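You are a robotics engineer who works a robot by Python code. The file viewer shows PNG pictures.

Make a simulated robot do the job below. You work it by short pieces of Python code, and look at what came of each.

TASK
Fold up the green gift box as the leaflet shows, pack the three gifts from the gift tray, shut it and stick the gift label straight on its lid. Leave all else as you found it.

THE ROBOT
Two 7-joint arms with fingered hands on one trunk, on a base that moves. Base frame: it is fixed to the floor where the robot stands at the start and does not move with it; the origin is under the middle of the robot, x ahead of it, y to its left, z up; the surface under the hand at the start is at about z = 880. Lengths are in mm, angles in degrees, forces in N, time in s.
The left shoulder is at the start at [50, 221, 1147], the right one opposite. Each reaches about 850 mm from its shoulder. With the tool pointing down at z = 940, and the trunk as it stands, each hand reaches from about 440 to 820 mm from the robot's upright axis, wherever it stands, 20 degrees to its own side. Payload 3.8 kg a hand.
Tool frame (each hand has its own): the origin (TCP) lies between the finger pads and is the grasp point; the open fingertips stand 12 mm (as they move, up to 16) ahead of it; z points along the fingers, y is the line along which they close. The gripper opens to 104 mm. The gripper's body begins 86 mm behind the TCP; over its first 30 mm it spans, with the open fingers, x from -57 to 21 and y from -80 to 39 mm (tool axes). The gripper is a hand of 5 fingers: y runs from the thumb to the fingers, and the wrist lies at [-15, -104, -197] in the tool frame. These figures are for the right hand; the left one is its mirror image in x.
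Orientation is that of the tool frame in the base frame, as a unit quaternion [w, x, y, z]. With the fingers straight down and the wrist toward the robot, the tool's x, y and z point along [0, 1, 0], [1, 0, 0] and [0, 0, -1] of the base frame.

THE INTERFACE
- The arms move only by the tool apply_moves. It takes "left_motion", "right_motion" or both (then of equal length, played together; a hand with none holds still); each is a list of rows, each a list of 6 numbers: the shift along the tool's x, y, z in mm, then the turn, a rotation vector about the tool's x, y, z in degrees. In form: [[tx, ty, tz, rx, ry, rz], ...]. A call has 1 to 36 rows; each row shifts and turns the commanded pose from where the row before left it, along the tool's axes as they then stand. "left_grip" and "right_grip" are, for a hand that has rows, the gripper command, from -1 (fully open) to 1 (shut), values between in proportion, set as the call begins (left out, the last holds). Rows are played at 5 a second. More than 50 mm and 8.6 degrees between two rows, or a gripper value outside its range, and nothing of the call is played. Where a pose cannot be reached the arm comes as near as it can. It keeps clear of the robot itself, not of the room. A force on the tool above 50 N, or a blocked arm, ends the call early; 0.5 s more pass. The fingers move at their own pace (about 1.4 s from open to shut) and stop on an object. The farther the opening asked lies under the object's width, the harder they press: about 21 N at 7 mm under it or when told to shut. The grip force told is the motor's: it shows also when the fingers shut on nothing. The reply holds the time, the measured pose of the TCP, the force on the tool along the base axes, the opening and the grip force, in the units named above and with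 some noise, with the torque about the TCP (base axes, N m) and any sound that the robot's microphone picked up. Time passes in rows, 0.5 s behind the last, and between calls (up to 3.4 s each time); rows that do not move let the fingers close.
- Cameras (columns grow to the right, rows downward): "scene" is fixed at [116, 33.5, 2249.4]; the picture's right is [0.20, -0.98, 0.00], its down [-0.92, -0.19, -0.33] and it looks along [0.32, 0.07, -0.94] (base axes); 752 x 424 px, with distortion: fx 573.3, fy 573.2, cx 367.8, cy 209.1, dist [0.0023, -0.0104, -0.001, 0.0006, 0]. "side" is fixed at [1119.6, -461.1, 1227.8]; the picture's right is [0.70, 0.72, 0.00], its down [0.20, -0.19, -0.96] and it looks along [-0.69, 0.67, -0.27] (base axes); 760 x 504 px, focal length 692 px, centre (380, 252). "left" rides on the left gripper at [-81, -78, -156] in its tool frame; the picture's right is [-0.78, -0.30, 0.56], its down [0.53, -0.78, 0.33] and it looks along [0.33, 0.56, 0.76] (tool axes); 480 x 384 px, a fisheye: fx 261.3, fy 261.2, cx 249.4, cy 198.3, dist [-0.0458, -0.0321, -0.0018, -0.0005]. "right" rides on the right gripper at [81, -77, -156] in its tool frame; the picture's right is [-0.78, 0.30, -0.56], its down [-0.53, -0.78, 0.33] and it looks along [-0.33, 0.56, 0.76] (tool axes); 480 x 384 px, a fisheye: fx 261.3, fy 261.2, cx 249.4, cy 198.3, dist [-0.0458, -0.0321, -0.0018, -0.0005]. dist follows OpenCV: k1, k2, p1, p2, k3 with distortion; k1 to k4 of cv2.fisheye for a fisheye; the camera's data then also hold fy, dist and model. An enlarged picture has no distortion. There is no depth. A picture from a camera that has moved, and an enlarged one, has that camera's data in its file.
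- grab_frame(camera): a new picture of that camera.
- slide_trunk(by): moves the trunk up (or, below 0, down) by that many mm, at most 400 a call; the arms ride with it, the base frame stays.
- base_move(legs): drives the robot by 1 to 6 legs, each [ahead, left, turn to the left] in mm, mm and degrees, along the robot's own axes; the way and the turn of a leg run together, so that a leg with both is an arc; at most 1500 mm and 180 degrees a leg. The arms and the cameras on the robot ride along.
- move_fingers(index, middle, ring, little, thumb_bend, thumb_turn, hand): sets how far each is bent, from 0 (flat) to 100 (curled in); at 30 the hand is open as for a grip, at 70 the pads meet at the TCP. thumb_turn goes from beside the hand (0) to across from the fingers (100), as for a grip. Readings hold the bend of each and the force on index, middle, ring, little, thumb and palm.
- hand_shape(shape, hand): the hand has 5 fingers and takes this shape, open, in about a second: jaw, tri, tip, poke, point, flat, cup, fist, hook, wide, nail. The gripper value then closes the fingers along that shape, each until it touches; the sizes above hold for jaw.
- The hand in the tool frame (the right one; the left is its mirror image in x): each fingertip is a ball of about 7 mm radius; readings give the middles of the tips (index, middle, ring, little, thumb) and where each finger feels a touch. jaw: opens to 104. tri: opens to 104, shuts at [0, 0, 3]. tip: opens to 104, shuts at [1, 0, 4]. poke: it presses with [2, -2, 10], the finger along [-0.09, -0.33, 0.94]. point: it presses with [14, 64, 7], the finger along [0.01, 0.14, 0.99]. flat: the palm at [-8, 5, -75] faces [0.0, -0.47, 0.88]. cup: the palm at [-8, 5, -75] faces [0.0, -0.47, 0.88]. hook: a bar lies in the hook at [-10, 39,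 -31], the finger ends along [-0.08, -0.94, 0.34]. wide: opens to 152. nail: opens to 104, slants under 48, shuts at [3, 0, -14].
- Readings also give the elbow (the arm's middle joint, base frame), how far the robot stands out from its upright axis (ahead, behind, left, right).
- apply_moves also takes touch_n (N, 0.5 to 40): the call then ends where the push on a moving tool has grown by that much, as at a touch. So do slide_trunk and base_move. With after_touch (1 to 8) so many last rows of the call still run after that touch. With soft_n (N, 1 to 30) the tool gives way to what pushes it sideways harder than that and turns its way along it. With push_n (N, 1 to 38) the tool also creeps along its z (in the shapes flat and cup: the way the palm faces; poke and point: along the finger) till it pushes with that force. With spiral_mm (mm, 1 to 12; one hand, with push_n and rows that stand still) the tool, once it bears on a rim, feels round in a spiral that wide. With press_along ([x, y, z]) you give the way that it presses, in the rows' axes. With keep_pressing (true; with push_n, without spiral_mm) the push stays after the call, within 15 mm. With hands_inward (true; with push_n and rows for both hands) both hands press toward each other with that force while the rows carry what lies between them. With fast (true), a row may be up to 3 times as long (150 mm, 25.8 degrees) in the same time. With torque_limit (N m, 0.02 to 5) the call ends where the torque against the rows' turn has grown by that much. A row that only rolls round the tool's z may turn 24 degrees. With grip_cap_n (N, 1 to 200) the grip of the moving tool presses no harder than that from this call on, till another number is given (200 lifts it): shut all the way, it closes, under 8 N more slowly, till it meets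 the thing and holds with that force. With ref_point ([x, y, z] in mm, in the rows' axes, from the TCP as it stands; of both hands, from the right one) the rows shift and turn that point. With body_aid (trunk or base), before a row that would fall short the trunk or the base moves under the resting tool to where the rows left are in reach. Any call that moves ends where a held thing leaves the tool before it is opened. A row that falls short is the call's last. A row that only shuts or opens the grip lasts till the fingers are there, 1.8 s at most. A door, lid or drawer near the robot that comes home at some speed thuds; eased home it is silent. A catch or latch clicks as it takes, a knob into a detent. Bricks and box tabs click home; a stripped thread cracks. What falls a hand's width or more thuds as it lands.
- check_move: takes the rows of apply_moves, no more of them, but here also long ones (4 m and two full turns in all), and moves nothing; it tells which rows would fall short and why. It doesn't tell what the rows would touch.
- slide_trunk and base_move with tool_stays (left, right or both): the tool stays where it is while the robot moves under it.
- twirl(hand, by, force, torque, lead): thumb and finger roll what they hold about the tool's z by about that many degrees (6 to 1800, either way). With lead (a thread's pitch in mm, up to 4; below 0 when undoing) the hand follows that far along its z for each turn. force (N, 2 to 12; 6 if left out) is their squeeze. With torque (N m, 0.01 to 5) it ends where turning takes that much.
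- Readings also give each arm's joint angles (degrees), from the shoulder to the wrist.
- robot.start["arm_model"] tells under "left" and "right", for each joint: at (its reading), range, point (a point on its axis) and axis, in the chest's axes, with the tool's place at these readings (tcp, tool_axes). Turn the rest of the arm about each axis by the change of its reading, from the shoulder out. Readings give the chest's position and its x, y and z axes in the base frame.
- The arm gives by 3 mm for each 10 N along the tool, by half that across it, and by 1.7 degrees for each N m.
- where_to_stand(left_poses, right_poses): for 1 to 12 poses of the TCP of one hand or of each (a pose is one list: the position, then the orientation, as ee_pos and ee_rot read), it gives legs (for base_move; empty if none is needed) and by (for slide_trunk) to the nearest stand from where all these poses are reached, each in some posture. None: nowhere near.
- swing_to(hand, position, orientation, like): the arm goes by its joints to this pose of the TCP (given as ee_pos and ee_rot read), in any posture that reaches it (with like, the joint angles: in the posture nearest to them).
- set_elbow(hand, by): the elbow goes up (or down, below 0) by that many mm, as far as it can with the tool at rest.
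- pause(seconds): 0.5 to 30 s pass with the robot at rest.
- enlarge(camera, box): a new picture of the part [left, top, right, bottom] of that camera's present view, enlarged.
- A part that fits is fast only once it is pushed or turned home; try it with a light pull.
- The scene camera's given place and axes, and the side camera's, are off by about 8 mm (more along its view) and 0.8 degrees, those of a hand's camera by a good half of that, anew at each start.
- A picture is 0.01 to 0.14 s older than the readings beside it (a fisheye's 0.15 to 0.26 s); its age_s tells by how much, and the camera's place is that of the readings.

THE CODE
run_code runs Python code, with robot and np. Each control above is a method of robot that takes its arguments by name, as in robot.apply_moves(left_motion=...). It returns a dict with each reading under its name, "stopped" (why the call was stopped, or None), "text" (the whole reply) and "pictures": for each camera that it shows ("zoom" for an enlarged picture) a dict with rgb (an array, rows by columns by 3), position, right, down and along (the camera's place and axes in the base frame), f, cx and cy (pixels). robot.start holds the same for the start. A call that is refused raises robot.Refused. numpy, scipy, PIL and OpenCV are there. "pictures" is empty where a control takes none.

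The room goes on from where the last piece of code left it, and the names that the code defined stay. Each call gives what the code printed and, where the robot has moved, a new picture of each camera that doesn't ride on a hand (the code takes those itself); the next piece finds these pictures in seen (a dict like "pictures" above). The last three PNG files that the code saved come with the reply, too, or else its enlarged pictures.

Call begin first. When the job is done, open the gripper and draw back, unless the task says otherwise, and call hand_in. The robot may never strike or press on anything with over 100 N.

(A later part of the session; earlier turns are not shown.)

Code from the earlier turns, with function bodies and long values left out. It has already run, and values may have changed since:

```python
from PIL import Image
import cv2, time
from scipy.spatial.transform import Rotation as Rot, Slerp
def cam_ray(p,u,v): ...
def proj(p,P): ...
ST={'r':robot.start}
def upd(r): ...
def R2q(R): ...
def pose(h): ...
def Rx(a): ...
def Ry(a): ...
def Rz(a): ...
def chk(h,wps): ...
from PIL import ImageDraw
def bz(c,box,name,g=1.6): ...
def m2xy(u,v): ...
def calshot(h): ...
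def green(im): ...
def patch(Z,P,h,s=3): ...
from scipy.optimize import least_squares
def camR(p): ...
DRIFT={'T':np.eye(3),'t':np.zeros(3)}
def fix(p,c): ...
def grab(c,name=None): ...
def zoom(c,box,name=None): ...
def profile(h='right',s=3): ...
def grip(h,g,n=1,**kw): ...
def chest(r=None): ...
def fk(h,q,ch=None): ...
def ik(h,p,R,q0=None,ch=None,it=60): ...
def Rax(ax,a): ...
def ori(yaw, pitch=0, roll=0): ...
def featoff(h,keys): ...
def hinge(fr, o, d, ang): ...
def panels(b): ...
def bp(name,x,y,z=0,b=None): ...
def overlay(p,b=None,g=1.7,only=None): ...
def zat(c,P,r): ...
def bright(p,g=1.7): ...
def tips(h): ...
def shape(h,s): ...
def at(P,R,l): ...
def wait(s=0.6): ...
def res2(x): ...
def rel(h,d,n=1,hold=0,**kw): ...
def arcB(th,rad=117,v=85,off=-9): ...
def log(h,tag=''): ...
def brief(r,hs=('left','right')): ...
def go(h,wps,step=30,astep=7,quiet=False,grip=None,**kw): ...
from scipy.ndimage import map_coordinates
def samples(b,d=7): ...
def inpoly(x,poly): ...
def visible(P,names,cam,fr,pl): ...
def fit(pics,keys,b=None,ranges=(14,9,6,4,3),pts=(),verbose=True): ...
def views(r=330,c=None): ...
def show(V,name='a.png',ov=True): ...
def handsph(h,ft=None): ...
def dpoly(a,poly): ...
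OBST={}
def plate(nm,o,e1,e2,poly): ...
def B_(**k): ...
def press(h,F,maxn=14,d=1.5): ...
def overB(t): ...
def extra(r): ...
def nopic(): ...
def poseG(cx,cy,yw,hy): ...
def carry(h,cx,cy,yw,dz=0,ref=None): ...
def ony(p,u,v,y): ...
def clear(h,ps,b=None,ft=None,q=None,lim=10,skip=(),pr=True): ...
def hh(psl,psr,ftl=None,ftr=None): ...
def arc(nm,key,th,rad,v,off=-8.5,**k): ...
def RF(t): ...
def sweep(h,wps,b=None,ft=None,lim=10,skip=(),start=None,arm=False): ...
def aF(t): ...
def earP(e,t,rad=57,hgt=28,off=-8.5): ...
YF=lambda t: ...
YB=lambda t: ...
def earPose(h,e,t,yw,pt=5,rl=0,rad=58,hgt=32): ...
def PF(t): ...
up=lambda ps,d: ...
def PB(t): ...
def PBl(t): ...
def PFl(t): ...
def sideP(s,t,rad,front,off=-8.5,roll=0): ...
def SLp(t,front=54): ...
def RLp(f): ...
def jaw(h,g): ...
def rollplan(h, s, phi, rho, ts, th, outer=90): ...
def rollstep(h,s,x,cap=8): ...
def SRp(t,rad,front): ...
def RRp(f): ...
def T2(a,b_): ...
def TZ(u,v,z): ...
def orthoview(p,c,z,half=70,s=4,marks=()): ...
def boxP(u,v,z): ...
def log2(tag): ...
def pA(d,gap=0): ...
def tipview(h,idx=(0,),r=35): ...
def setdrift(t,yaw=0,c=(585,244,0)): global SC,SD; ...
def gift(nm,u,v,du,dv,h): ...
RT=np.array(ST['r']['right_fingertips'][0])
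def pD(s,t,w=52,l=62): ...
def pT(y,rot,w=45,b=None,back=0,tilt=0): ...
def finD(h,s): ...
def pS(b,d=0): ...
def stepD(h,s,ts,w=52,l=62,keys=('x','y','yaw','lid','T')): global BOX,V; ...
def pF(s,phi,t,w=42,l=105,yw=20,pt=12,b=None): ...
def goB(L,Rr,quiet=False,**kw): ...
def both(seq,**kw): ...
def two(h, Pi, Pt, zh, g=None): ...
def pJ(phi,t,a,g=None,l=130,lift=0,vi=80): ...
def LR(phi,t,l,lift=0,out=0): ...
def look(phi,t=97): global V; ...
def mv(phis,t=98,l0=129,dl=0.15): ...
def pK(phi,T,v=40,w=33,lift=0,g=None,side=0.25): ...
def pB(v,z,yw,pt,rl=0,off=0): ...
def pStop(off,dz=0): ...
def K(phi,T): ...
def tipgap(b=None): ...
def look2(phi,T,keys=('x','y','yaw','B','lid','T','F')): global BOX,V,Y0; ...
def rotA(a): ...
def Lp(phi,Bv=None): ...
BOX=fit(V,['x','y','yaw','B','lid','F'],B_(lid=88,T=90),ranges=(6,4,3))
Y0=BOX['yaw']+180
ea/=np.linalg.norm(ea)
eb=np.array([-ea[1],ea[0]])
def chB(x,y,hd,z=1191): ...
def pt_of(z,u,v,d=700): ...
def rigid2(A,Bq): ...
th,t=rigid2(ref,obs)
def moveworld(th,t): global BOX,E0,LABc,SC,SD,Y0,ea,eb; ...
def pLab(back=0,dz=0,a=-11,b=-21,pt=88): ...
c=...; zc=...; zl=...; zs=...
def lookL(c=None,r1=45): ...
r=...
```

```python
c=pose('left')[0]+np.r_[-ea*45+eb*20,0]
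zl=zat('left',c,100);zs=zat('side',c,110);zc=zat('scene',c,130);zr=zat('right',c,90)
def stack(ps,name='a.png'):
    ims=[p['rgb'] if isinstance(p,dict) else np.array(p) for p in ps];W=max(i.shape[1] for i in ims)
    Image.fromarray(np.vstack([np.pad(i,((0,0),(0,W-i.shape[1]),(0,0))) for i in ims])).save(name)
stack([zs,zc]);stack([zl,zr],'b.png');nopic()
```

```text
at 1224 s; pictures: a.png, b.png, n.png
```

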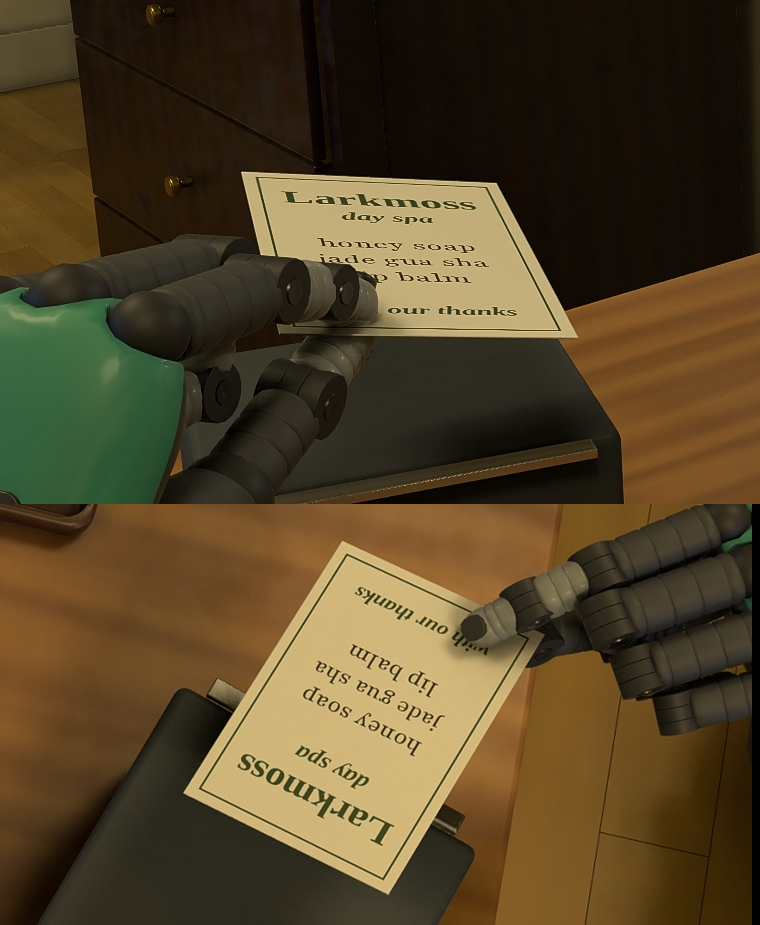

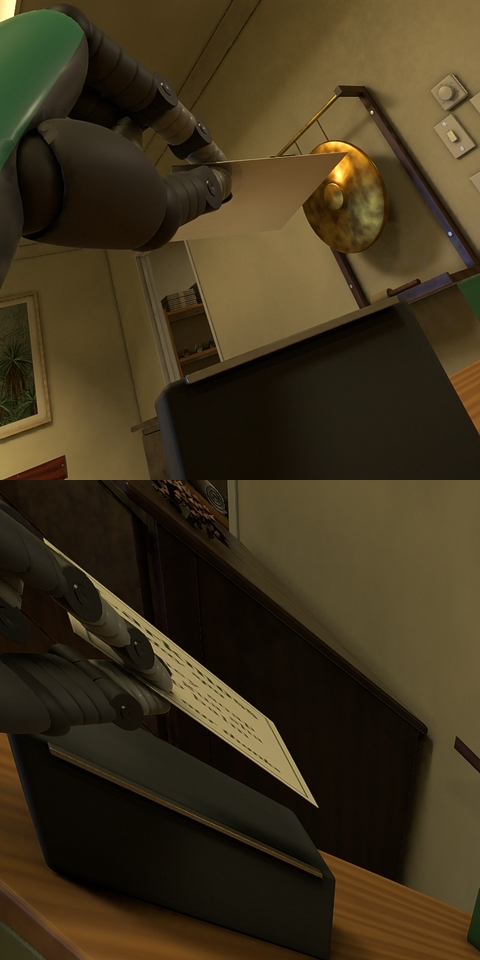

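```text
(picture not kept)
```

```python
LC=np.array([(57.2,37.8,0),(57.2,-37.8,0),(-57.2,-37.8,0),(-57.2,37.8,0)])
def fitLab(obs,R0_,t0):
    def f(x):
        R=Rot.from_rotvec(x[3:]).as_matrix()@R0_;o=[]
        for p,i,uv in obs:
            P=x[:3]+R@LC[i];o.append((proj(p,P)-np.array(uv))*np.linalg.norm(P-p['position'])/p['f'])
        return np.concatenate(o)
    s=least_squares(f,np.r_[t0,0,0,0],loss='soft_l1');print('res',np.round(s.fun,1));return Rot.from_rotvec(s.x[3:]).as_matrix()@R0_,s.x[:3]
obs=[(zs,0,(577,337)),(zs,1,(278,333)),(zs,2,(241,171)),(zs,3,(496,182)),(zc,0,(342,37)),(zc,3,(184,290)),(zc,2,(388,390)),(zl,0,(346,153)),(zl,3,(279,231)),(zr,0,(318,327)),(zr,3,(272,241)),(zr,2,(44,60))]
RLb,tLb=fitLab(obs,Rz(np.degrees(np.arctan2(ea[1],ea[0]))),c)
p,R=pose('left');Rin=R.T@RLb;tin=R.T@(tLb-p)
print(np.round(RLb,3).tolist(),np.round(Rin,3).tolist(),tin)
print('tips in label',np.round((tips('left')-tLb)@RLb,1))
ftL=np.array(ST['r']['left_fingertips'])
def pPut(tilt,h=0,du=0,dv=0,dyaw=0,b=None,roll=0):
    # label with its top edge h above the lid, bottom end raised by tilt
    b=b or BOX;Rb,tb=panels(b)[0]['base'];Rl,tl=panels(b)[0]['lid']
    top=tb+Rb@np.array([-57.2+du,20+dv,0]);n=-Rl[:,2];top[2]=(n@(tl+1.5*n)-n[:2]@top[:2])/n[2]+h
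    RL=Rb@Rz(dyaw)@Ry(-tilt)@Rx(roll);tL=top+RL@np.array([57.2,0,0])
    Rt=RL@Rin.T;return (tL-Rt@tin,Rt),(RL,tL)
for tl_ in(15,20,25,30):
    ps,_=pPut(tl_);print(tl_,np.round(ps[0]),np.round(ps[1][:,2],2),clear('left',ps,ft=ftL,lim=15,pr=False,skip=('T','DL','DR')))
```

```text
res [-0.6  0.2 -0.5  1.1 -1.6  1.3 -1.7  0.5  0.5  0.9  0.5  1.   0.4  1.5 -0.7 -0.5 -1.7 -0.5  1.7 -0.1  0.5  0.4  0.6 -0.6]
[[0.951, 0.292, 0.101], [-0.304, 0.942, 0.144], [-0.053, -0.168, 0.984]] [[-0.664, -0.731, -0.158], [-0.078, -0.142, 0.987], [-0.744, 0.668, 0.037]] [14.   1.1 50.6]
tips in label [[ 46.3 -18.3   6.9]
 [ 85.3 -69.6  -6.7]
 [ 80.2 -85.8 -11.1]
 [ 74.8 -95.7 -15. ]
 [ 45.8 -18.9  -4.5]]
15 [477. 233. 983.] [ 0.8 -0.5 -0.2] ['F:thumb1:4', 'F:palm:9', 'FR:palm:14', 'lid:thumb1:5', 'lid:little2:7', 'SR:palm:14', 'MR:palm:13', 'RR:palm:13']
20 [479. 233. 991.] [ 0.8 -0.5 -0.2] ['F:thumb0:14']
25 [ 483.  234. 1000.] [ 0.8 -0.5 -0.3] []
30 [ 487.  235. 1008.] [ 0.8 -0.5 -0.3] []
at 1224 s; pictures: none, as the robot has not moved
```

```python
bx,by,bh=ST['r']['robot x, y, heading'];print(bx,by,bh)
Rput=Rz(6.3-Y0)@pPut(18)[0][1]
def inB(P,R): return (np.array([bx,by,0])+Rz(bh)@np.array(P,float),Rz(bh)@R)
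p,R=pose('left')
wl=[(p+np.array([0,0,80]),R),inB([590,200,1190],Rput)]
r=chk('left',wl)
if 'every row' in r['text']:
    go('left',wl,step=20,astep=5)
go('right',[inB([500,-240,1110],ori(10,15))])
r=ST['r'];print(r['left_elbow'],r['right_elbow'],r['stands out']);print(fk('left',r['left_joint angles'])[2][5])
```

```text
889.3 -782.2 97.5
every row is in reach
left fingertips at the last pose, as now bent (base frame): [[617.0, -219.0, 1196.0], [577.0, -270.0, 1197.0], [561.0, -271.0, 1191.0], [549.0, -270.0, 1185.0], [617.0, -222.0, 1187.0]]
left pos [ 612.2 -222.2 1189. ] F [0.9, -0.1, 1.0] open 0.0 ff [9.2, 0.0, 0.0, 0.1, 9.3, 0.0] J [ 48  70 -46 116 -66 -24 161]
right pos [1059.1 -255.7 1109.5] F [-0.4, 0.0, 0.2] open 66.3 ff [0.0, 0.0, 0.0, 0.1, 0.0, 0.0] J [ 64  76 -40 128  64 -68  40]
[382.1, -716.4, 1112.4] [1366.0, -587.4, 1159.7] [606.0, 361.0, 565.0, 574.0]
[ 529.4 -420.6 1127.4]
at 1229 s; pictures: scene, side
```

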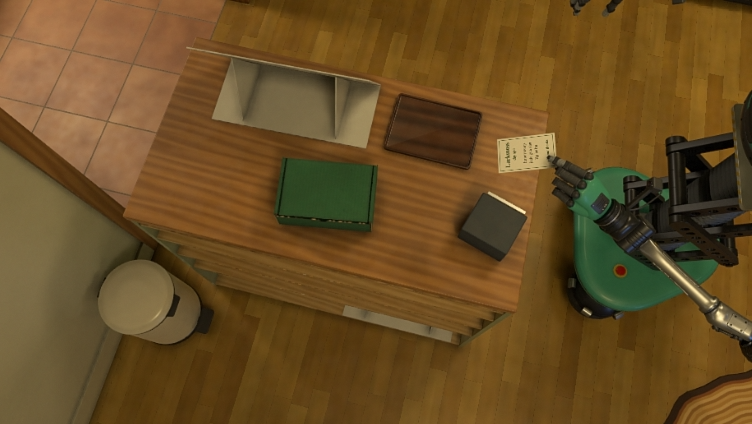

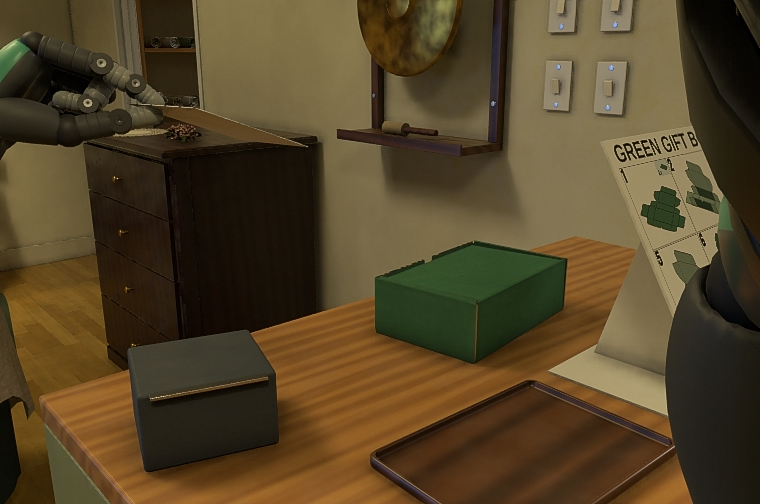

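```python
r=upd(robot.base_move(legs=[[0,0,-95]]));print(r['robot x, y, heading'],r['stopped']);extra(r)
if not r['stopped']:
    r=upd(robot.base_move(legs=[[-310,115,0],[-200,5,0]]));print(r['robot x, y, heading'],r['stopped']);extra(r)
print(r['left_finger forces'],pose('left')[0])
```

```text
[886.4, -780.8, -0.7] None
[379.2, -657.1, -0.1] None
[9.1, 0.0, 0.1, 0.1, 9.1, 0.1] [ 972.9 -461.6 1190.3]
at 1237 s; pictures: scene, side
```

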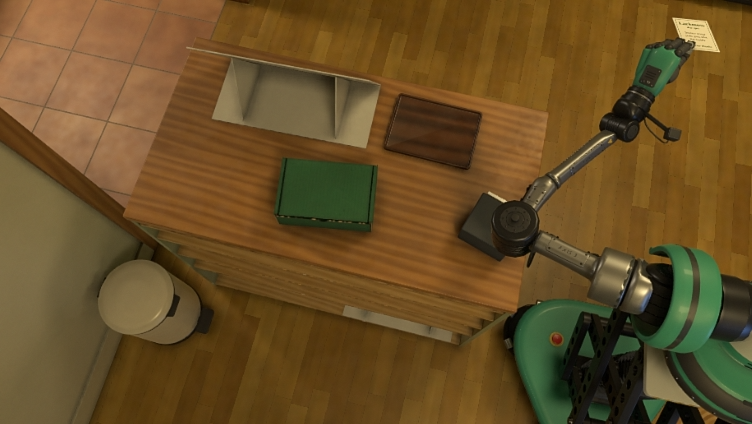

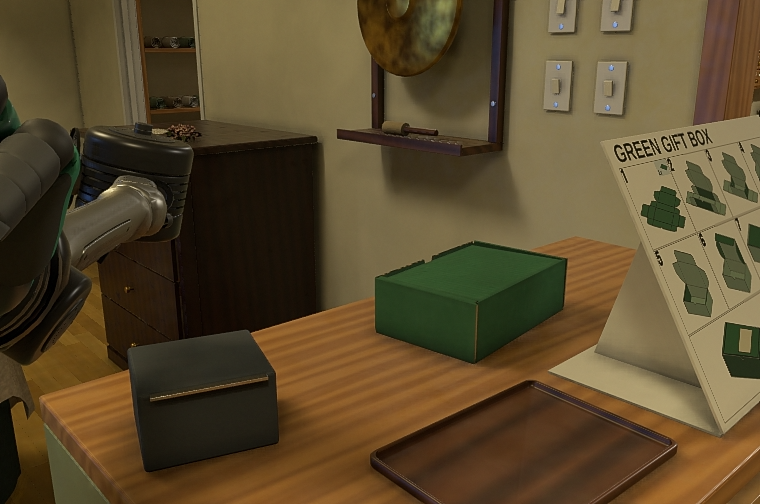

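```python
r=upd(robot.base_move(legs=[[-430,0,0]]));print(r['robot x, y, heading'],r['stopped']);extra(r)
if not r['stopped']:
    r=upd(robot.base_move(legs=[[0,850,0]]));print(r['robot x, y, heading'],r['stopped']);extra(r)
print(r['left_finger forces'],pose('left')[0],pose('right')[0])
show([grab('left'),grab('right')],ov=False);nopic()
```

```text
[-40.6, -659.8, 0.6] None
[-55.1, 177.7, 1.2] None
[9.3, 0.0, 0.0, 0.1, 9.3, 0.0] [ 534.1  389.4 1190.6] [ 445.7  -51.7 1110.2]
at 1245 s; pictures: scene, side, a.png, n.png
```

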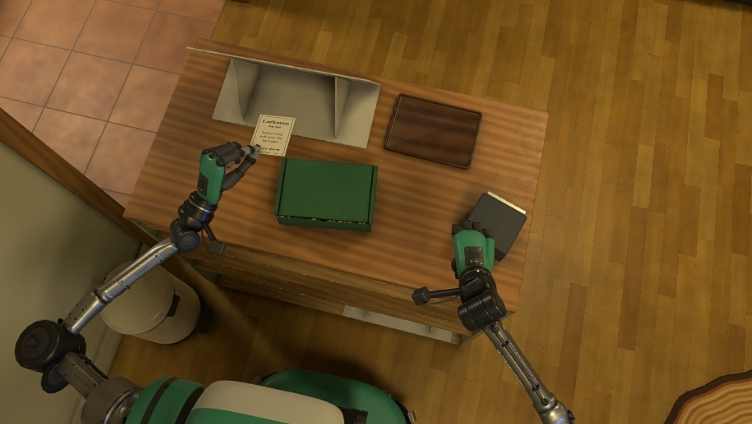

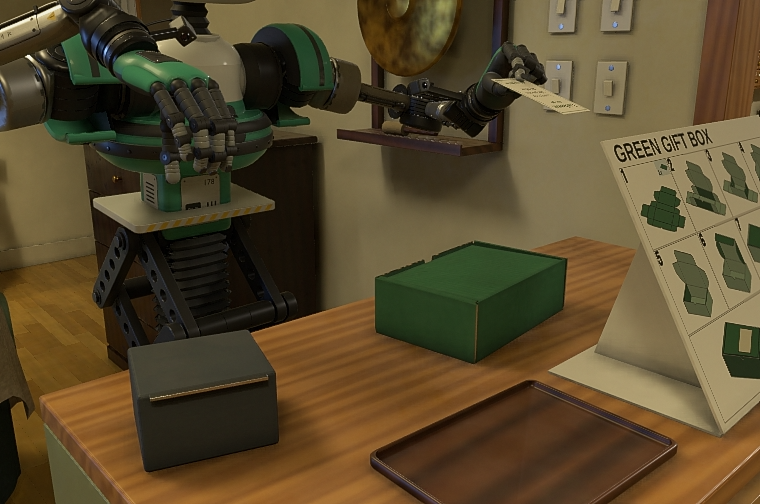

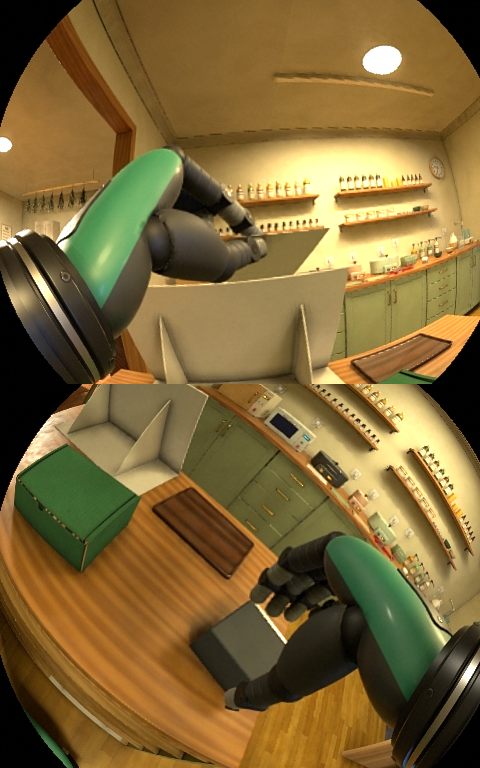

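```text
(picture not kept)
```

```python
moveworld(-th,-(Rz(-th)[:2,:2]@t));print(BOX['x'],BOX['y'],BOX['yaw'],DRIFT['t'])
OBST.pop('label',None)
shape('right','point');go('right',[(np.array([540,30,1060.]),ori(40,20))])
def labpose():
    p,R=pose('left');return R@Rin,p+R@tin
def drawL(p,RL=None,tL=None,br=False,tp=True):
    if RL is None: RL,tL=labpose()
    I=bright(p) if br else Image.fromarray(p['rgb']);D=ImageDraw.Draw(I)
    for c in LC: u,v=proj(p,tL+RL@c);D.ellipse([u-3,v-3,u+3,v+3],outline=(255,0,0))
    if tp:
        T=tips('right')[0];u,v=proj(p,T);rr=6.7*p['f']/np.linalg.norm(T-p['position']);D.ellipse([u-rr,v-rr,u+rr,v+rr],outline=(0,255,255))
    return I
RL,tL=labpose();zs=zat('side',tL,120);zc=zat('scene',tL,140);T=tips('right')[0];ts=zat('side',T,60);tc=zat('scene',T,80)
stack([drawL(zs),drawL(zc)]);stack([drawL(ts),drawL(tc)],'b.png');nopic()
```

```text
581.944946070466 241.57434299187798 -173.69735616086382 [-2.   3.5  0. ]
right pos [ 540.5   29.7 1059.5] F [-0.1, 0.5, -0.5] open 95.9 ff [0.0, 0.0, 0.0, 0.0, 0.0, 0.0] J [ 64  54 -45 102  76 -54  -1]
at 1249 s; pictures: scene, side, a.png, b.png, n.png
```

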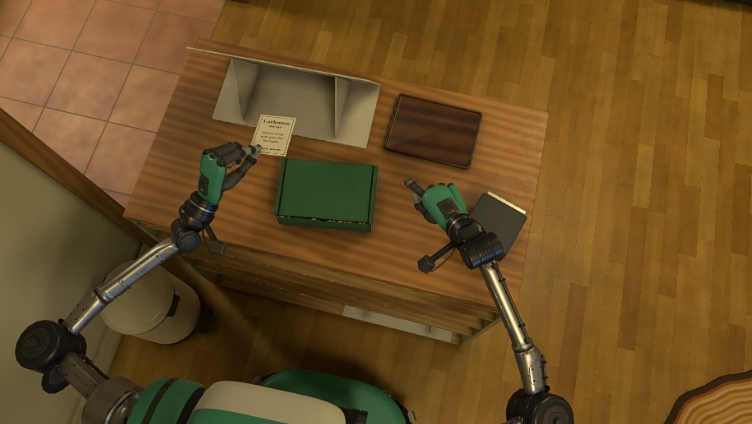

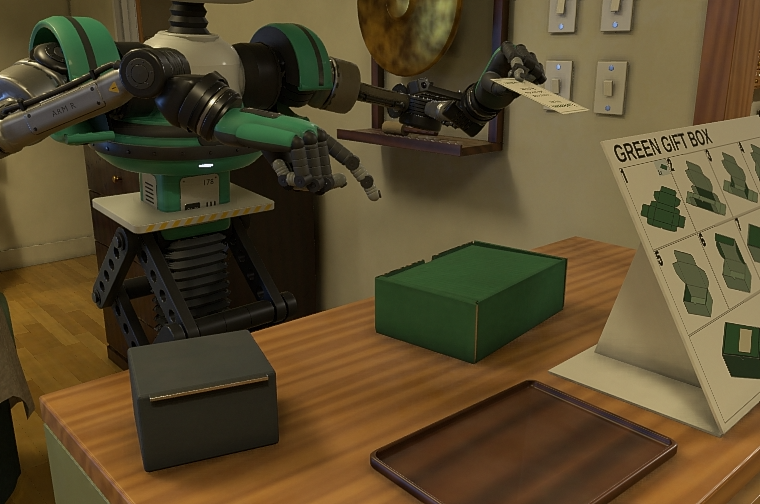

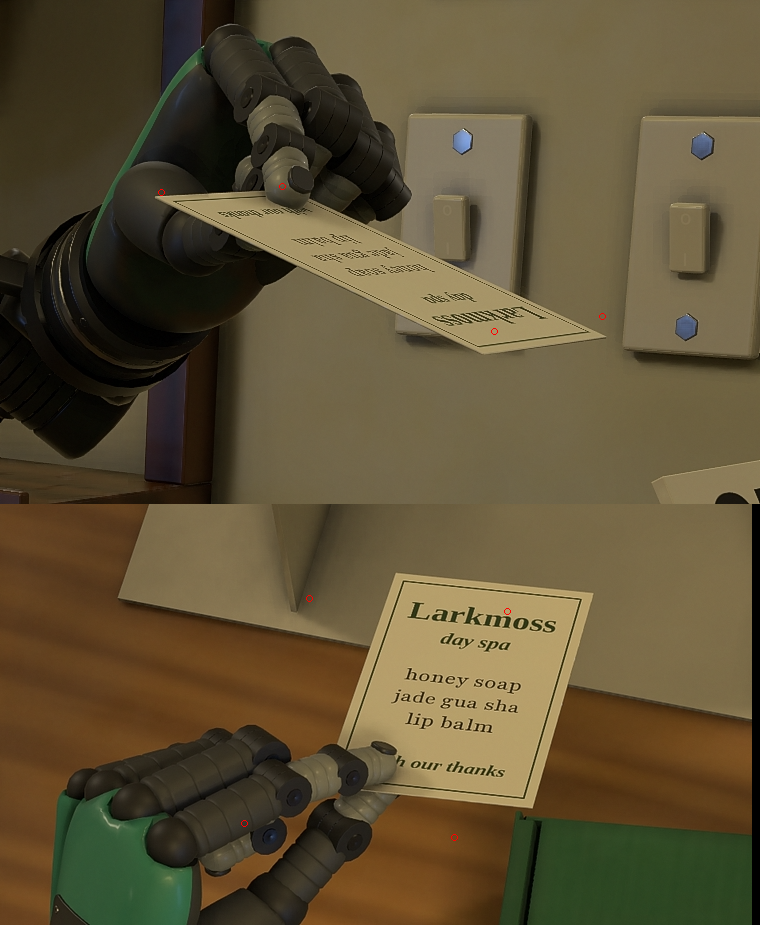

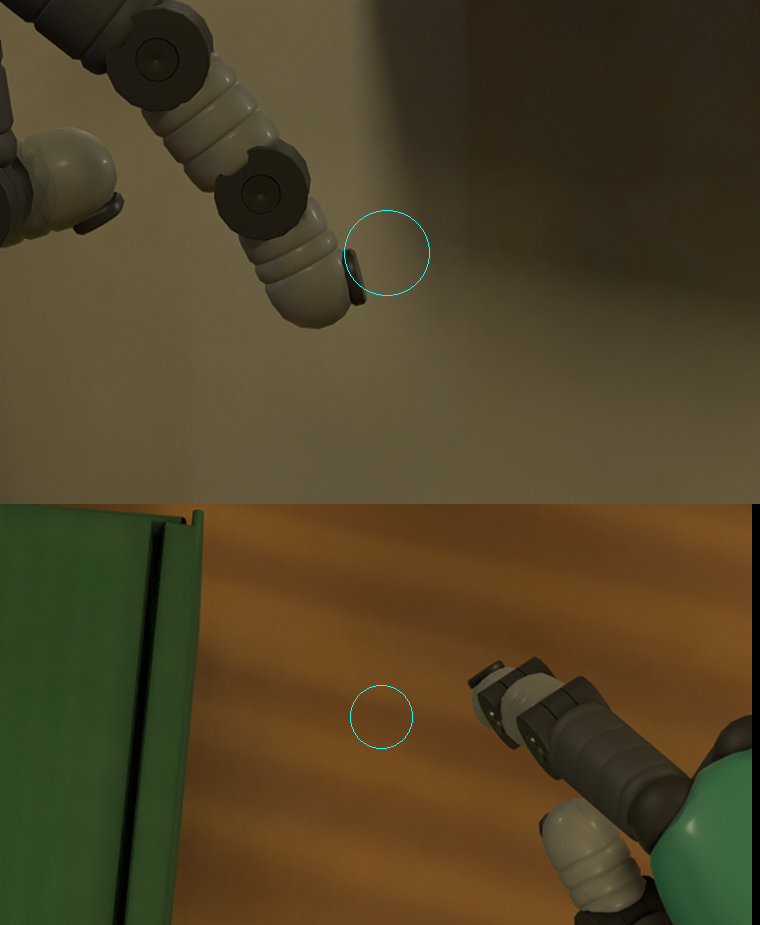

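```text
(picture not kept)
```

```python
def tri2(obs):
    A=np.zeros((3,3));b=np.zeros(3)
    for p,uv in obs:
        o,d=cam_ray(p,*uv);d=d/np.linalg.norm(d);M=np.eye(3)-np.outer(d,d);A+=M;b+=M@o
    return np.linalg.solve(A,b)
Pr=tri2([(ts,(308,286)),(tc,(503,195))]);Pl=tri2([(zs,(287,185)),(zc,(374,260))])
Tr=np.mean([(wait(0.5),tips('right')[0],tips('left')[0])[1:] for i in range(3)],0)
print(Pr,Tr[0],Pl,Tr[1])
th2,t2=rigid2(np.array([Pr[:2],Pl[:2]]),Tr[:,:2]);print(th2,t2)
moveworld(th2,t2);print(BOX['x'],BOX['y'],BOX['yaw'])
zr=zat('right',[BOX['x'],BOX['y'],930],170)
b1=fit([zr],['x','y','yaw'],ranges=(9,6,4,3));V=views(200);b2=fit(V,['x','y','yaw','lid','B'],ranges=(6,4,3))
show([zr,V[0]]);nopic()
```

```text
[ 584.6   52.7 1080.1] [ 576.2   77.4 1080.2] [ 552.2  359.4 1196.9] [ 536.2  382.3 1195.3]
1.4434588686092413 [-6.8  9.5]
568.8428615481183 265.683672887894 -172.25389729225458
{'x': 569.6, 'y': 266.9, 'yaw': -171.9} n 295 med 0.65
{'x': 568.2, 'y': 266.3, 'yaw': -172.4, 'lid': 89.2, 'B': 91.8} n 561 med 0.63
at 1250 s; pictures: scene, side, a.png, n.png
```

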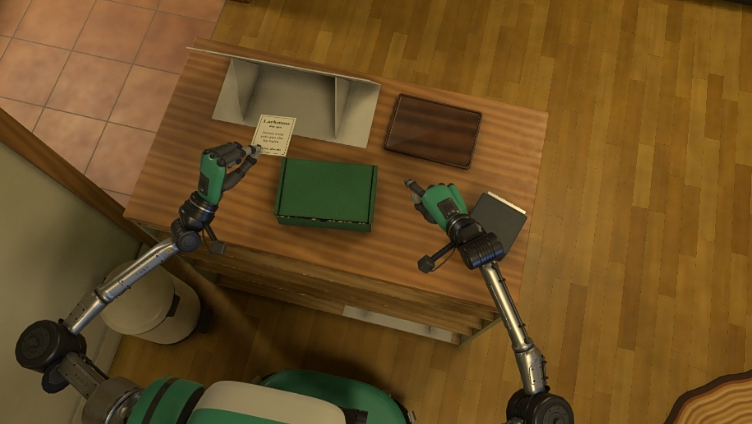

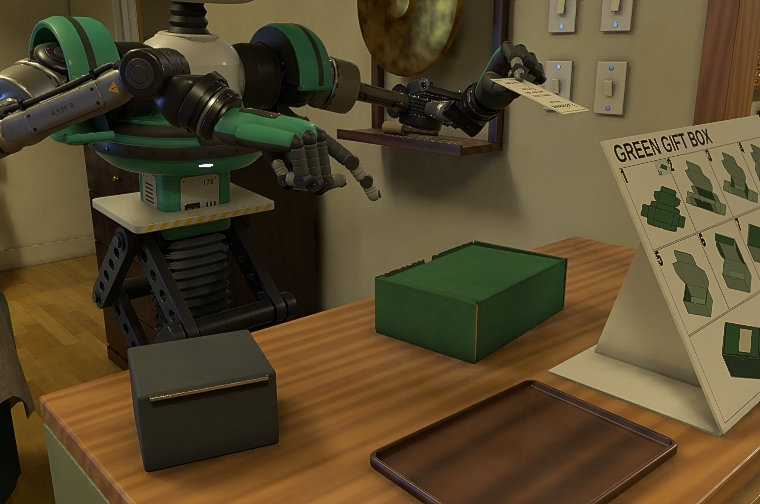

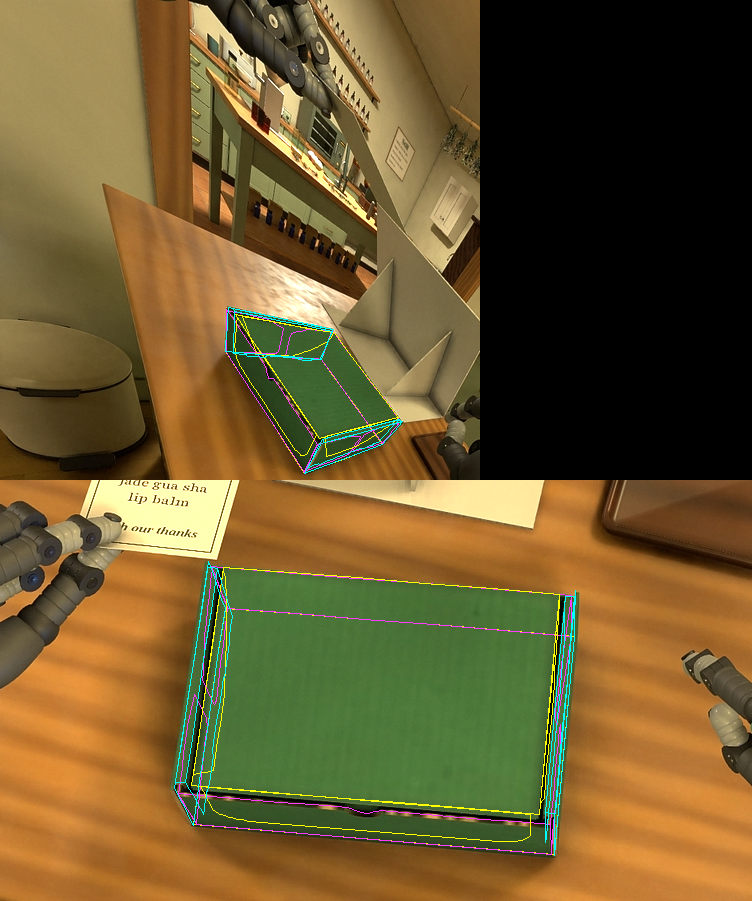

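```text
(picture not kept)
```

```python
BOX=B_(x=568.8,y=266.4,yaw=-172.25,B=92,lid=89,T=88);Y0=BOX['yaw']+180
SK=('T','DL','DR','tableEnd')
(Rt,ot),pt_=OBST['table'];A_=ot+Rt@np.r_[pt_[0],0];B2=ot+Rt@np.r_[pt_[1],0];print(A_,B2)
plate('tableFront',A_,B2-A_,[0,0,-1],[(0,0),(np.linalg.norm(B2-A_),0),(np.linalg.norm(B2-A_),800),(0,800)])
wl=[pPut(20,120)[0],pPut(20,30)[0],pPut(20,0)[0]]
sweep('left',wl,arm=True,lim=40,skip=SK);r=chk('left',wl)
q=None
for ps in wl:
    q,e1,e2,el=ik('left',*ps,q0=q);print(np.round(ps[0]),np.round(q),round(e1,1),np.round(el))
def pHold(u,v,h=0,yw=55,pt=15):
    Rb,tb=panels(BOX)[0]['base'];Rl,tl=panels(BOX)[0]['lid'];P=tb+Rb@np.array([u,v,0]);n=-Rl[:,2];P[2]=(n@(tl+1.5*n)-n[:2]@P[:2])/n[2]+h+7
    return at(P,ori(Y0+yw,pt),RT)
H=pHold(-48,20,4);print(np.round(H[0]),ik('right',*H)[:2],hh(wl[-1],H),clear('right',H,lim=25,pr=False,skip=SK));nopic()
```

```text
[413.4 758.9 878.5] [ 393.6 -240.   878.5]
  sweep left {'F': (14.0, 'thumb0', 34), 'lid': (16.0, 'thumb1', 34), 'SR': (22.0, 'palm', 34), 'FR': (23.0, 'palm', 34), 'MR': (22.0, 'palm', 34), 'RR': (22.0, 'palm', 34), 'table': (39.0, 'wrist', 34), 'tableFront': (39.0, 'wrist', 34)}
every row is in reach
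left fingertips at the last pose, as now bent (base frame): [[531.0, 261.0, 997.0], [484.0, 305.0, 999.0], [485.0, 322.0, 993.0], [487.0, 333.0, 988.0], [527.0, 261.0, 987.0]]
[ 528.  264. 1111.] [ 27.  36. -33. 116. -55. -20. 116.] 0.0 [ 91. 567. 966.]
[ 528.  264. 1021.] [ 27.  40. -45. 106. -90. -29. 152.] 0.0 [ 84. 578. 972.]
[528. 264. 991.] [ 35.  44. -58. 102. -90. -38. 158.] 0.0 [103. 591. 994.]
[603. 193. 950.] (array([ 69.9,  17.3, -52.4,  58.9,  83.3, -56. , -38.6]), np.float64(2.3437142008433856e-13)) indexT/thumb1:55 ['B:indexT:20', 'B:index3:24', 'lid:indexT:3', 'lid:index3:9']
at 1250 s; pictures: scene, side, n.png
```

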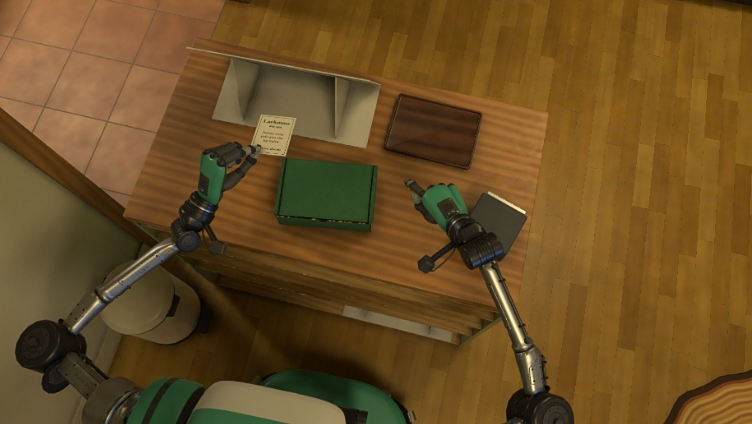

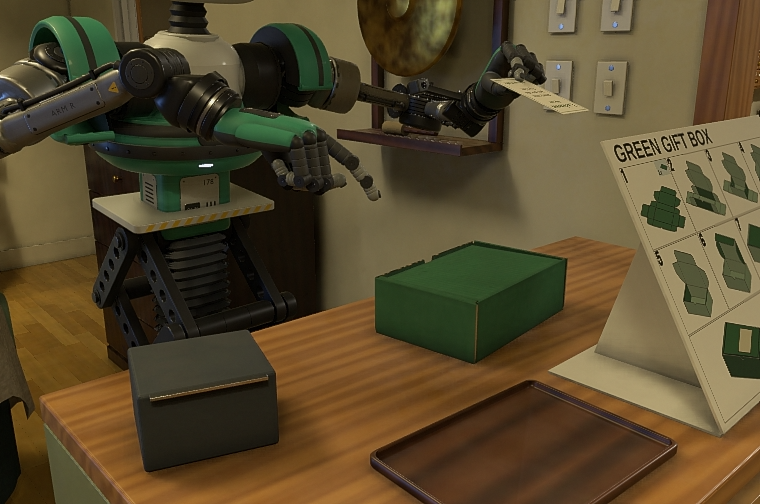

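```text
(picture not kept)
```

```python
go('left',wl[:2],step=20,astep=4)
def shotsL():
    global zs,zc,zl,zr
    RL,tL=labpose();zs=zat('side',tL,110);zc=zat('scene',tL,150);zl=zat('left',tL,90);zr=zat('right',tL,85)
    stack([drawL(zs,tp=False),drawL(zc,tp=False)]);stack([drawL(zl,tp=False),drawL(zr,tp=False)],'b.png');nopic()
shotsL()
```

```text
left pos [ 530.   264.9 1021.7] F [-1.0, -0.2, 0.3] open 0.0 ff [9.2, 0.0, 0.0, 0.0, 9.3, 0.0] J [ 41  48 -62 106 -82 -40 154]
at 1254 s; pictures: scene, side, a.png, b.png, n.png
```

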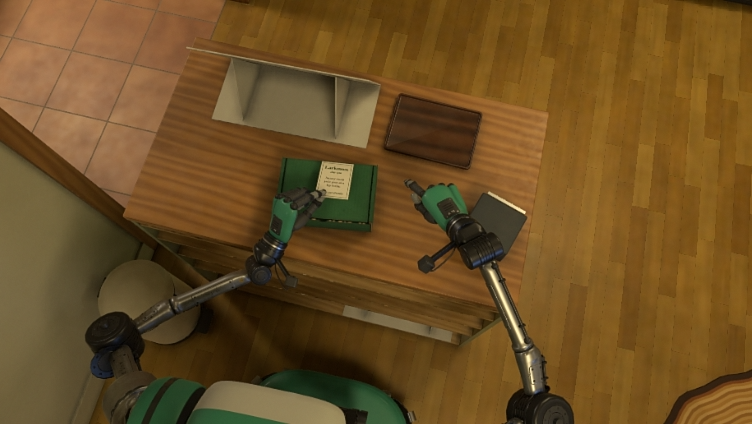

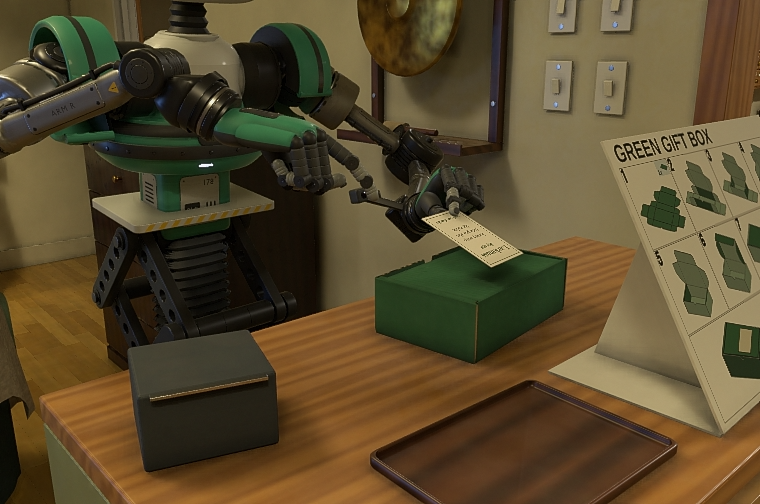

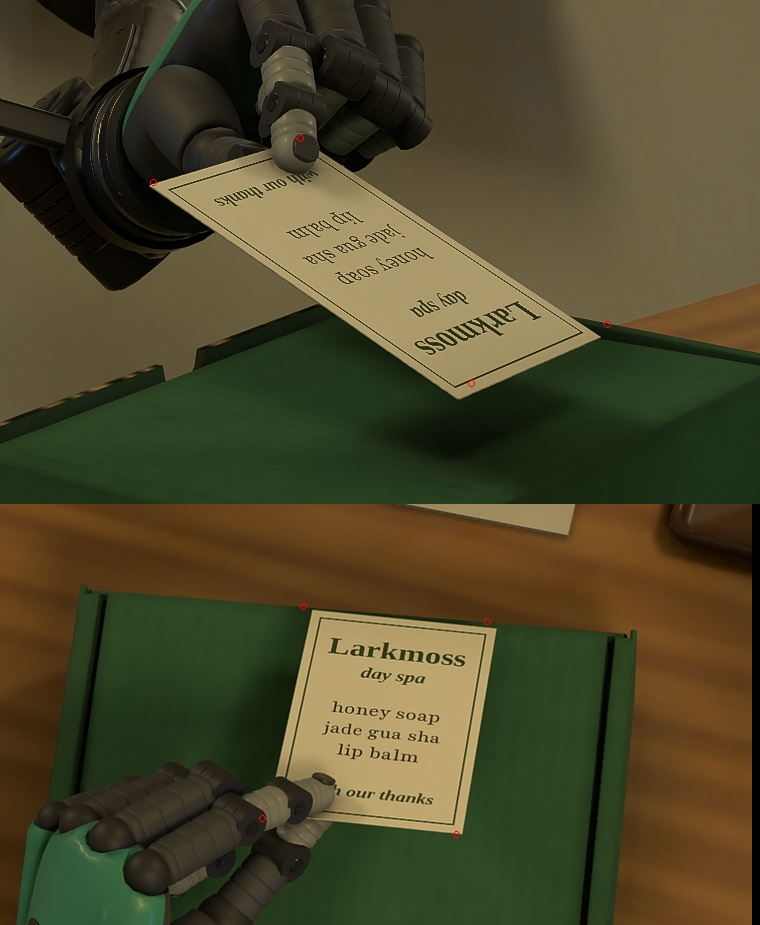

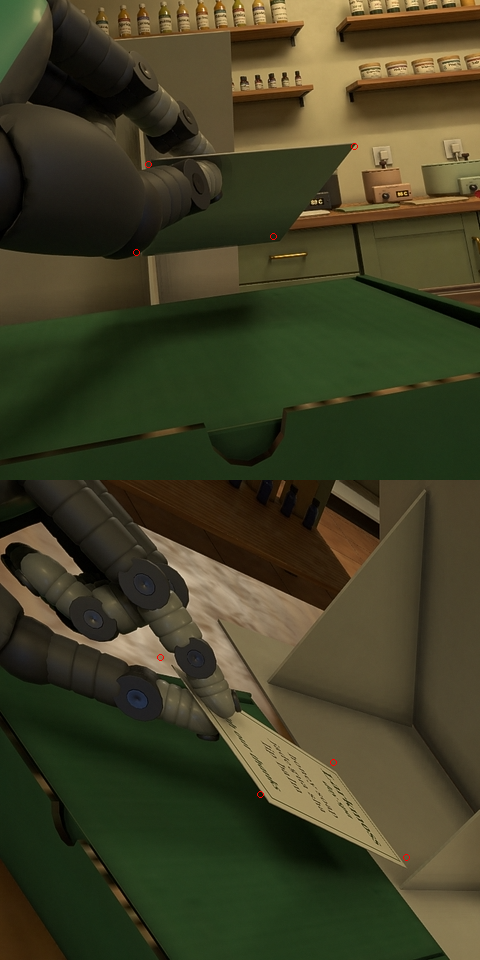

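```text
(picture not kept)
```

```python
def edgeLab(pics,R0_,t0,ranges=(4,2.5,1.5),free=(0,1,2,3,4,5)):
    R,t=R0_.copy(),t0.copy();L=[];N=[]
    for i in range(4):
        a,b=LC[i],LC[(i+1)%4];n=int(np.linalg.norm(b-a)/3)
        for f in np.linspace(0.05,0.95,n):
            L.append(a+(b-a)*f);m=(a+b)/2;N.append(m/np.linalg.norm(m))
    L,N=np.array(L),np.array(N)
    for rg in ranges:
        data=[]
        for p in pics:
            P=t+L@R.T;uv=proj(p,P);tt=proj(p,P+np.cross([0,0,1],N)@R.T)-uv;tt/=np.linalg.norm(tt,axis=1)[:,None];nn=np.stack([-tt[:,1],tt[:,0]],1)
            nn*=np.sign(((proj(p,P+N@R.T)-uv)*nn).sum(1))[:,None];sc=p['f']/np.linalg.norm(P-p['position'],axis=1)
            im=cv2.GaussianBlur(p['rgb'][...,0].astype(np.float32),(0,0),0.7);ds=np.linspace(-rg,rg,61)
            q=uv[:,None]+ds[None,:,None]*nn[:,None]*sc[:,None,None]
            sm=lambda q:map_coordinates(im,[q[...,1],q[...,0]],order=1,mode='nearest')
            ins,out=sm(q-1.2*nn[:,None]),sm(q+1.2*nn[:,None]);far=np.maximum(sm(q+3*nn[:,None]),sm(q+5*nn[:,None]));g=(ins-out)*(far<0.62*ins)
            j=g.argmax(1);ok=g.max(1)>0.45*np.percentile(g.max(1),70)
            data.append((p,ok,uv+nn*(ds[j]*sc)[:,None],nn,sc))
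        def un(x):
            y=np.zeros(6);y[list(free)]=x;return R@Rot.from_rotvec(np.radians(y[3:])).as_matrix(),t+R@y[:3]
        def f(x):
            Rr,tt=un(x);return np.concatenate([(((proj(p,tt+L@Rr.T)-tg)*nn).sum(1)/sc)[ok] for p,ok,tg,nn,sc in data]+[x/30])
        s=least_squares(f,np.zeros(len(free)),loss='cauchy',f_scale=0.5);R,t=un(s.x)
    print('label fit n',len(s.fun),'med',round(float(np.median(np.abs(s.fun))),2));return R,t
def relbox(RL,tL,pr=True):
    Rb,tb=panels(BOX)[0]['base'];Rl,tl=panels(BOX)[0]['lid'];n=-Rl[:,2]
    C=tL+LC@RL.T;e=Rot.from_matrix(Rb.T@RL).as_euler('ZYX',degrees=True)
    print('top mid (u,v)',np.round((Rb.T@((C[2]+C[3])/2-tb))[:2],1),'centre',np.round((Rb.T@(tL-tb))[:2],1),'yaw,tilt,roll',np.round(e*[1,-1,1],1),'corner heights',np.round((C-tl)@n-1.5,1))
obs=[(zs,0,(148,184)),(zs,3,(459,399)),(zs,2,(600,337)),(zc,2,(311,106)),(zc,3,(496,124)),(zc,0,(462,330))]
RLb,tLb=fitLab(obs,*labpose());relbox(RLb,tLb)
RLb,tLb=edgeLab([zs,zc],RLb,tLb);relbox(RLb,tLb)
def setin(RLb,tLb):
    global Rin,tin
    p,R=pose('left');Rin=R.T@RLb;tin=R.T@(tLb-p)
setin(RLb,tLb)
ps=pPut(19,8)[0];print(clear('left',pPut(19,0)[0],lim=20,pr=False,skip=SK))
go('left',[ps],step=8,astep=2)
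shotsL();RLb,tLb=edgeLab([zs,zc],*labpose());relbox(RLb,tLb)
```

```text
res [ 0.3 -0.1  0.4 -0.1  0.2 -0.2  0.6  0.3 -0.2  0.3  0.1  0.2]
top mid (u,v) [-58.6  23.2] centre [-5.7 22.6] yaw,tilt,roll [-0.7 22.2 -0.6] corner heights [71.4 72.1 27.1 26.4]
label fit n 227 med 0.2
top mid (u,v) [-58.9  23.3] centre [-5.9 22.4] yaw,tilt,roll [-0.9 22.  -0.9] corner heights [71.  72.  27.3 26.2]
['F:thumb1:11', 'F:palm:15', 'FR:palm:19', 'lid:thumb1:12', 'lid:little2:14', 'SR:palm:19', 'MR:palm:19', 'RR:palm:19']
left pos [523.8 266.8 997. ] F [-0.5, 0.1, 0.6] open 0.0 ff [9.1, 0.0, 0.0, 0.1, 9.3, 0.1] J [ 39  45 -64 102 -91 -46 160]
label fit n 237 med 0.16
top mid (u,v) [-56.2  19.1] centre [-2.  19.1] yaw,tilt,roll [-0.1 18.9  0.1] corner heights [48.3 48.2  9.3  9.5]
at 1255 s; pictures: scene, side, a.png, b.png, n.png
```

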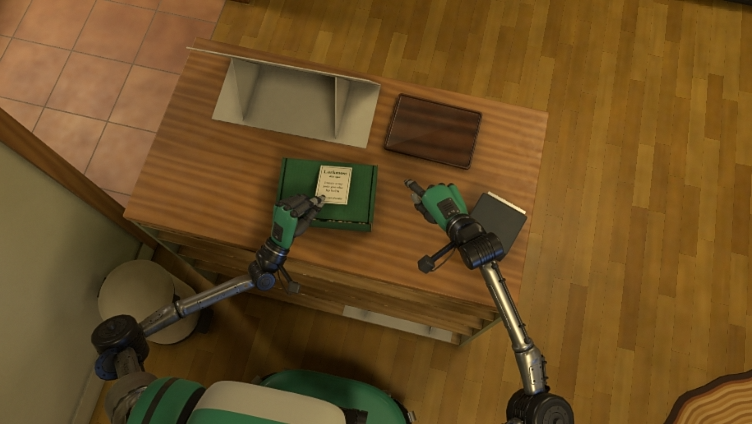

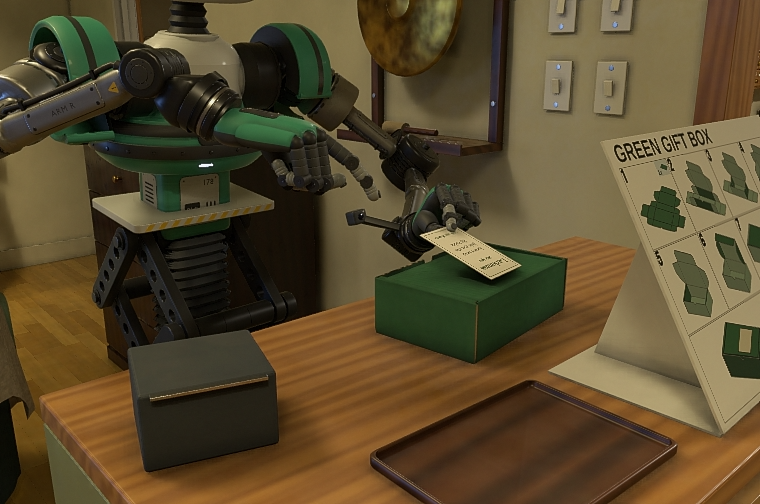

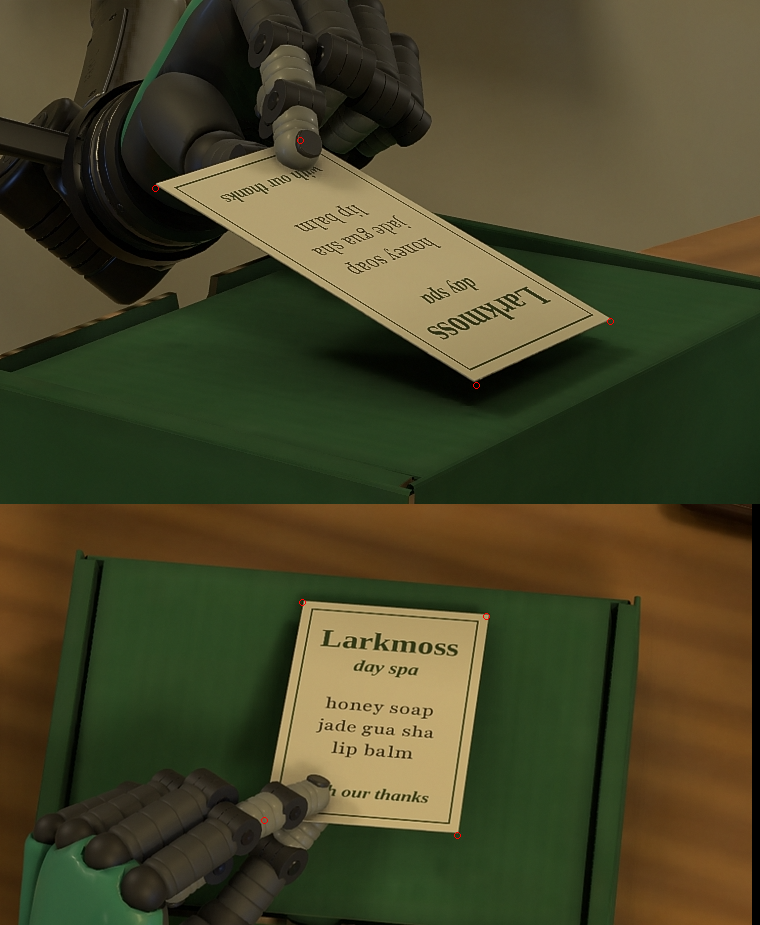

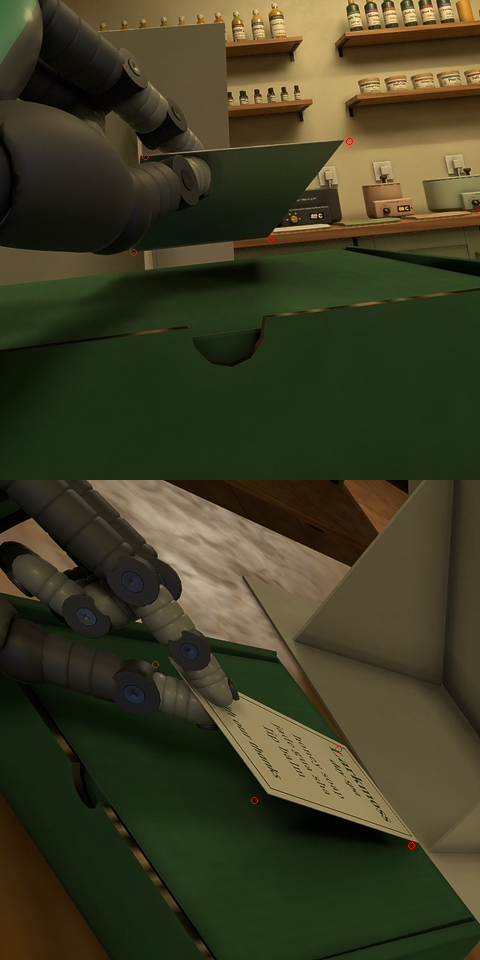

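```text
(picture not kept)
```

```python
setin(RLb,tLb)
print(clear('left',pPut(16,0)[0],lim=14,pr=False,skip=SK))
go('left',[pPut(16.5,3,du=-0.3)[0]],step=3,astep=1,quiet=True);wait(0.6)
shotsL();RLb,tLb=edgeLab([zs,zc],*labpose());relbox(RLb,tLb)
ov=orthoview(zc,[BOX['x'],BOX['y']],957,half=135,s=3.5)
# direction of the lid's edges in the same picture
def linefit(p,A,Bq,rg=4,sign=1,ch=1):
    im=cv2.GaussianBlur(p['rgb'].astype(np.float32),(0,0),0.8);im=im[...,0] if ch==0 else im[...,1]
    d=(Bq-A)/np.linalg.norm(Bq-A);n=np.cross([0,0,1],d);fs=np.linspace(0,1,60);ds=np.linspace(-rg,rg,81);o=[]
    for f in fs:
        P=A+(Bq-A)*f+ds[:,None]*n;uv=proj(p,P);v=map_coordinates(im,[uv[:,1],uv[:,0]],order=1)
        g=np.abs(v[6:]-v[:-6]) if sign else -v[3:-3];o.append(ds[3:-3][g.argmax()])
    o=np.array(o);L=np.linalg.norm(Bq-A);s=least_squares(lambda x:x[0]+x[1]*(fs-.5)*L-o,[np.median(o),0],loss='cauchy',f_scale=0.3)
    return round(s.x[0],2),round(np.degrees(s.x[1]),2),round(float(np.median(np.abs(s.fun))),2)
print('back edge',linefit(zc,bp('lid',-1.5,-100,-1.5),bp('lid',-1.5,100,-1.5),ch=0))
print('right gap',linefit(zc,bp('lid',10,-107,-1.5),bp('lid',135,-107,-1.5),sign=0))
print('right outer',linefit(zc,bp('base',-65,116.5,74),bp('base',65,116.5,74),ch=0))
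print('left gap',linefit(zc,bp('lid',5,107,-1.5),bp('lid',75,107,-1.5),sign=0))
```

```text
['F:thumb1:2', 'F:little2:9', 'FR:palm:14', 'lid:thumb1:4', 'lid:little2:6', 'SR:palm:14', 'MR:palm:13', 'RR:palm:13']
label fit n 239 med 0.15
top mid (u,v) [-57.3  20.3] centre [-2.5 20.4] yaw,tilt,roll [ 0.1 16.8 -0.1] corner heights [36.3 36.5  1.5  1.3]
back edge (np.float64(1.7), np.float64(-0.19), 0.04)
right gap (np.float64(0.44), np.float64(-0.19), 0.09)
right outer (np.float64(2.78), np.float64(-0.16), 0.06)
left gap (np.float64(1.27), np.float64(0.0), 0.07)
at 1257 s; pictures: scene, side, a.png, b.png, n.png
```

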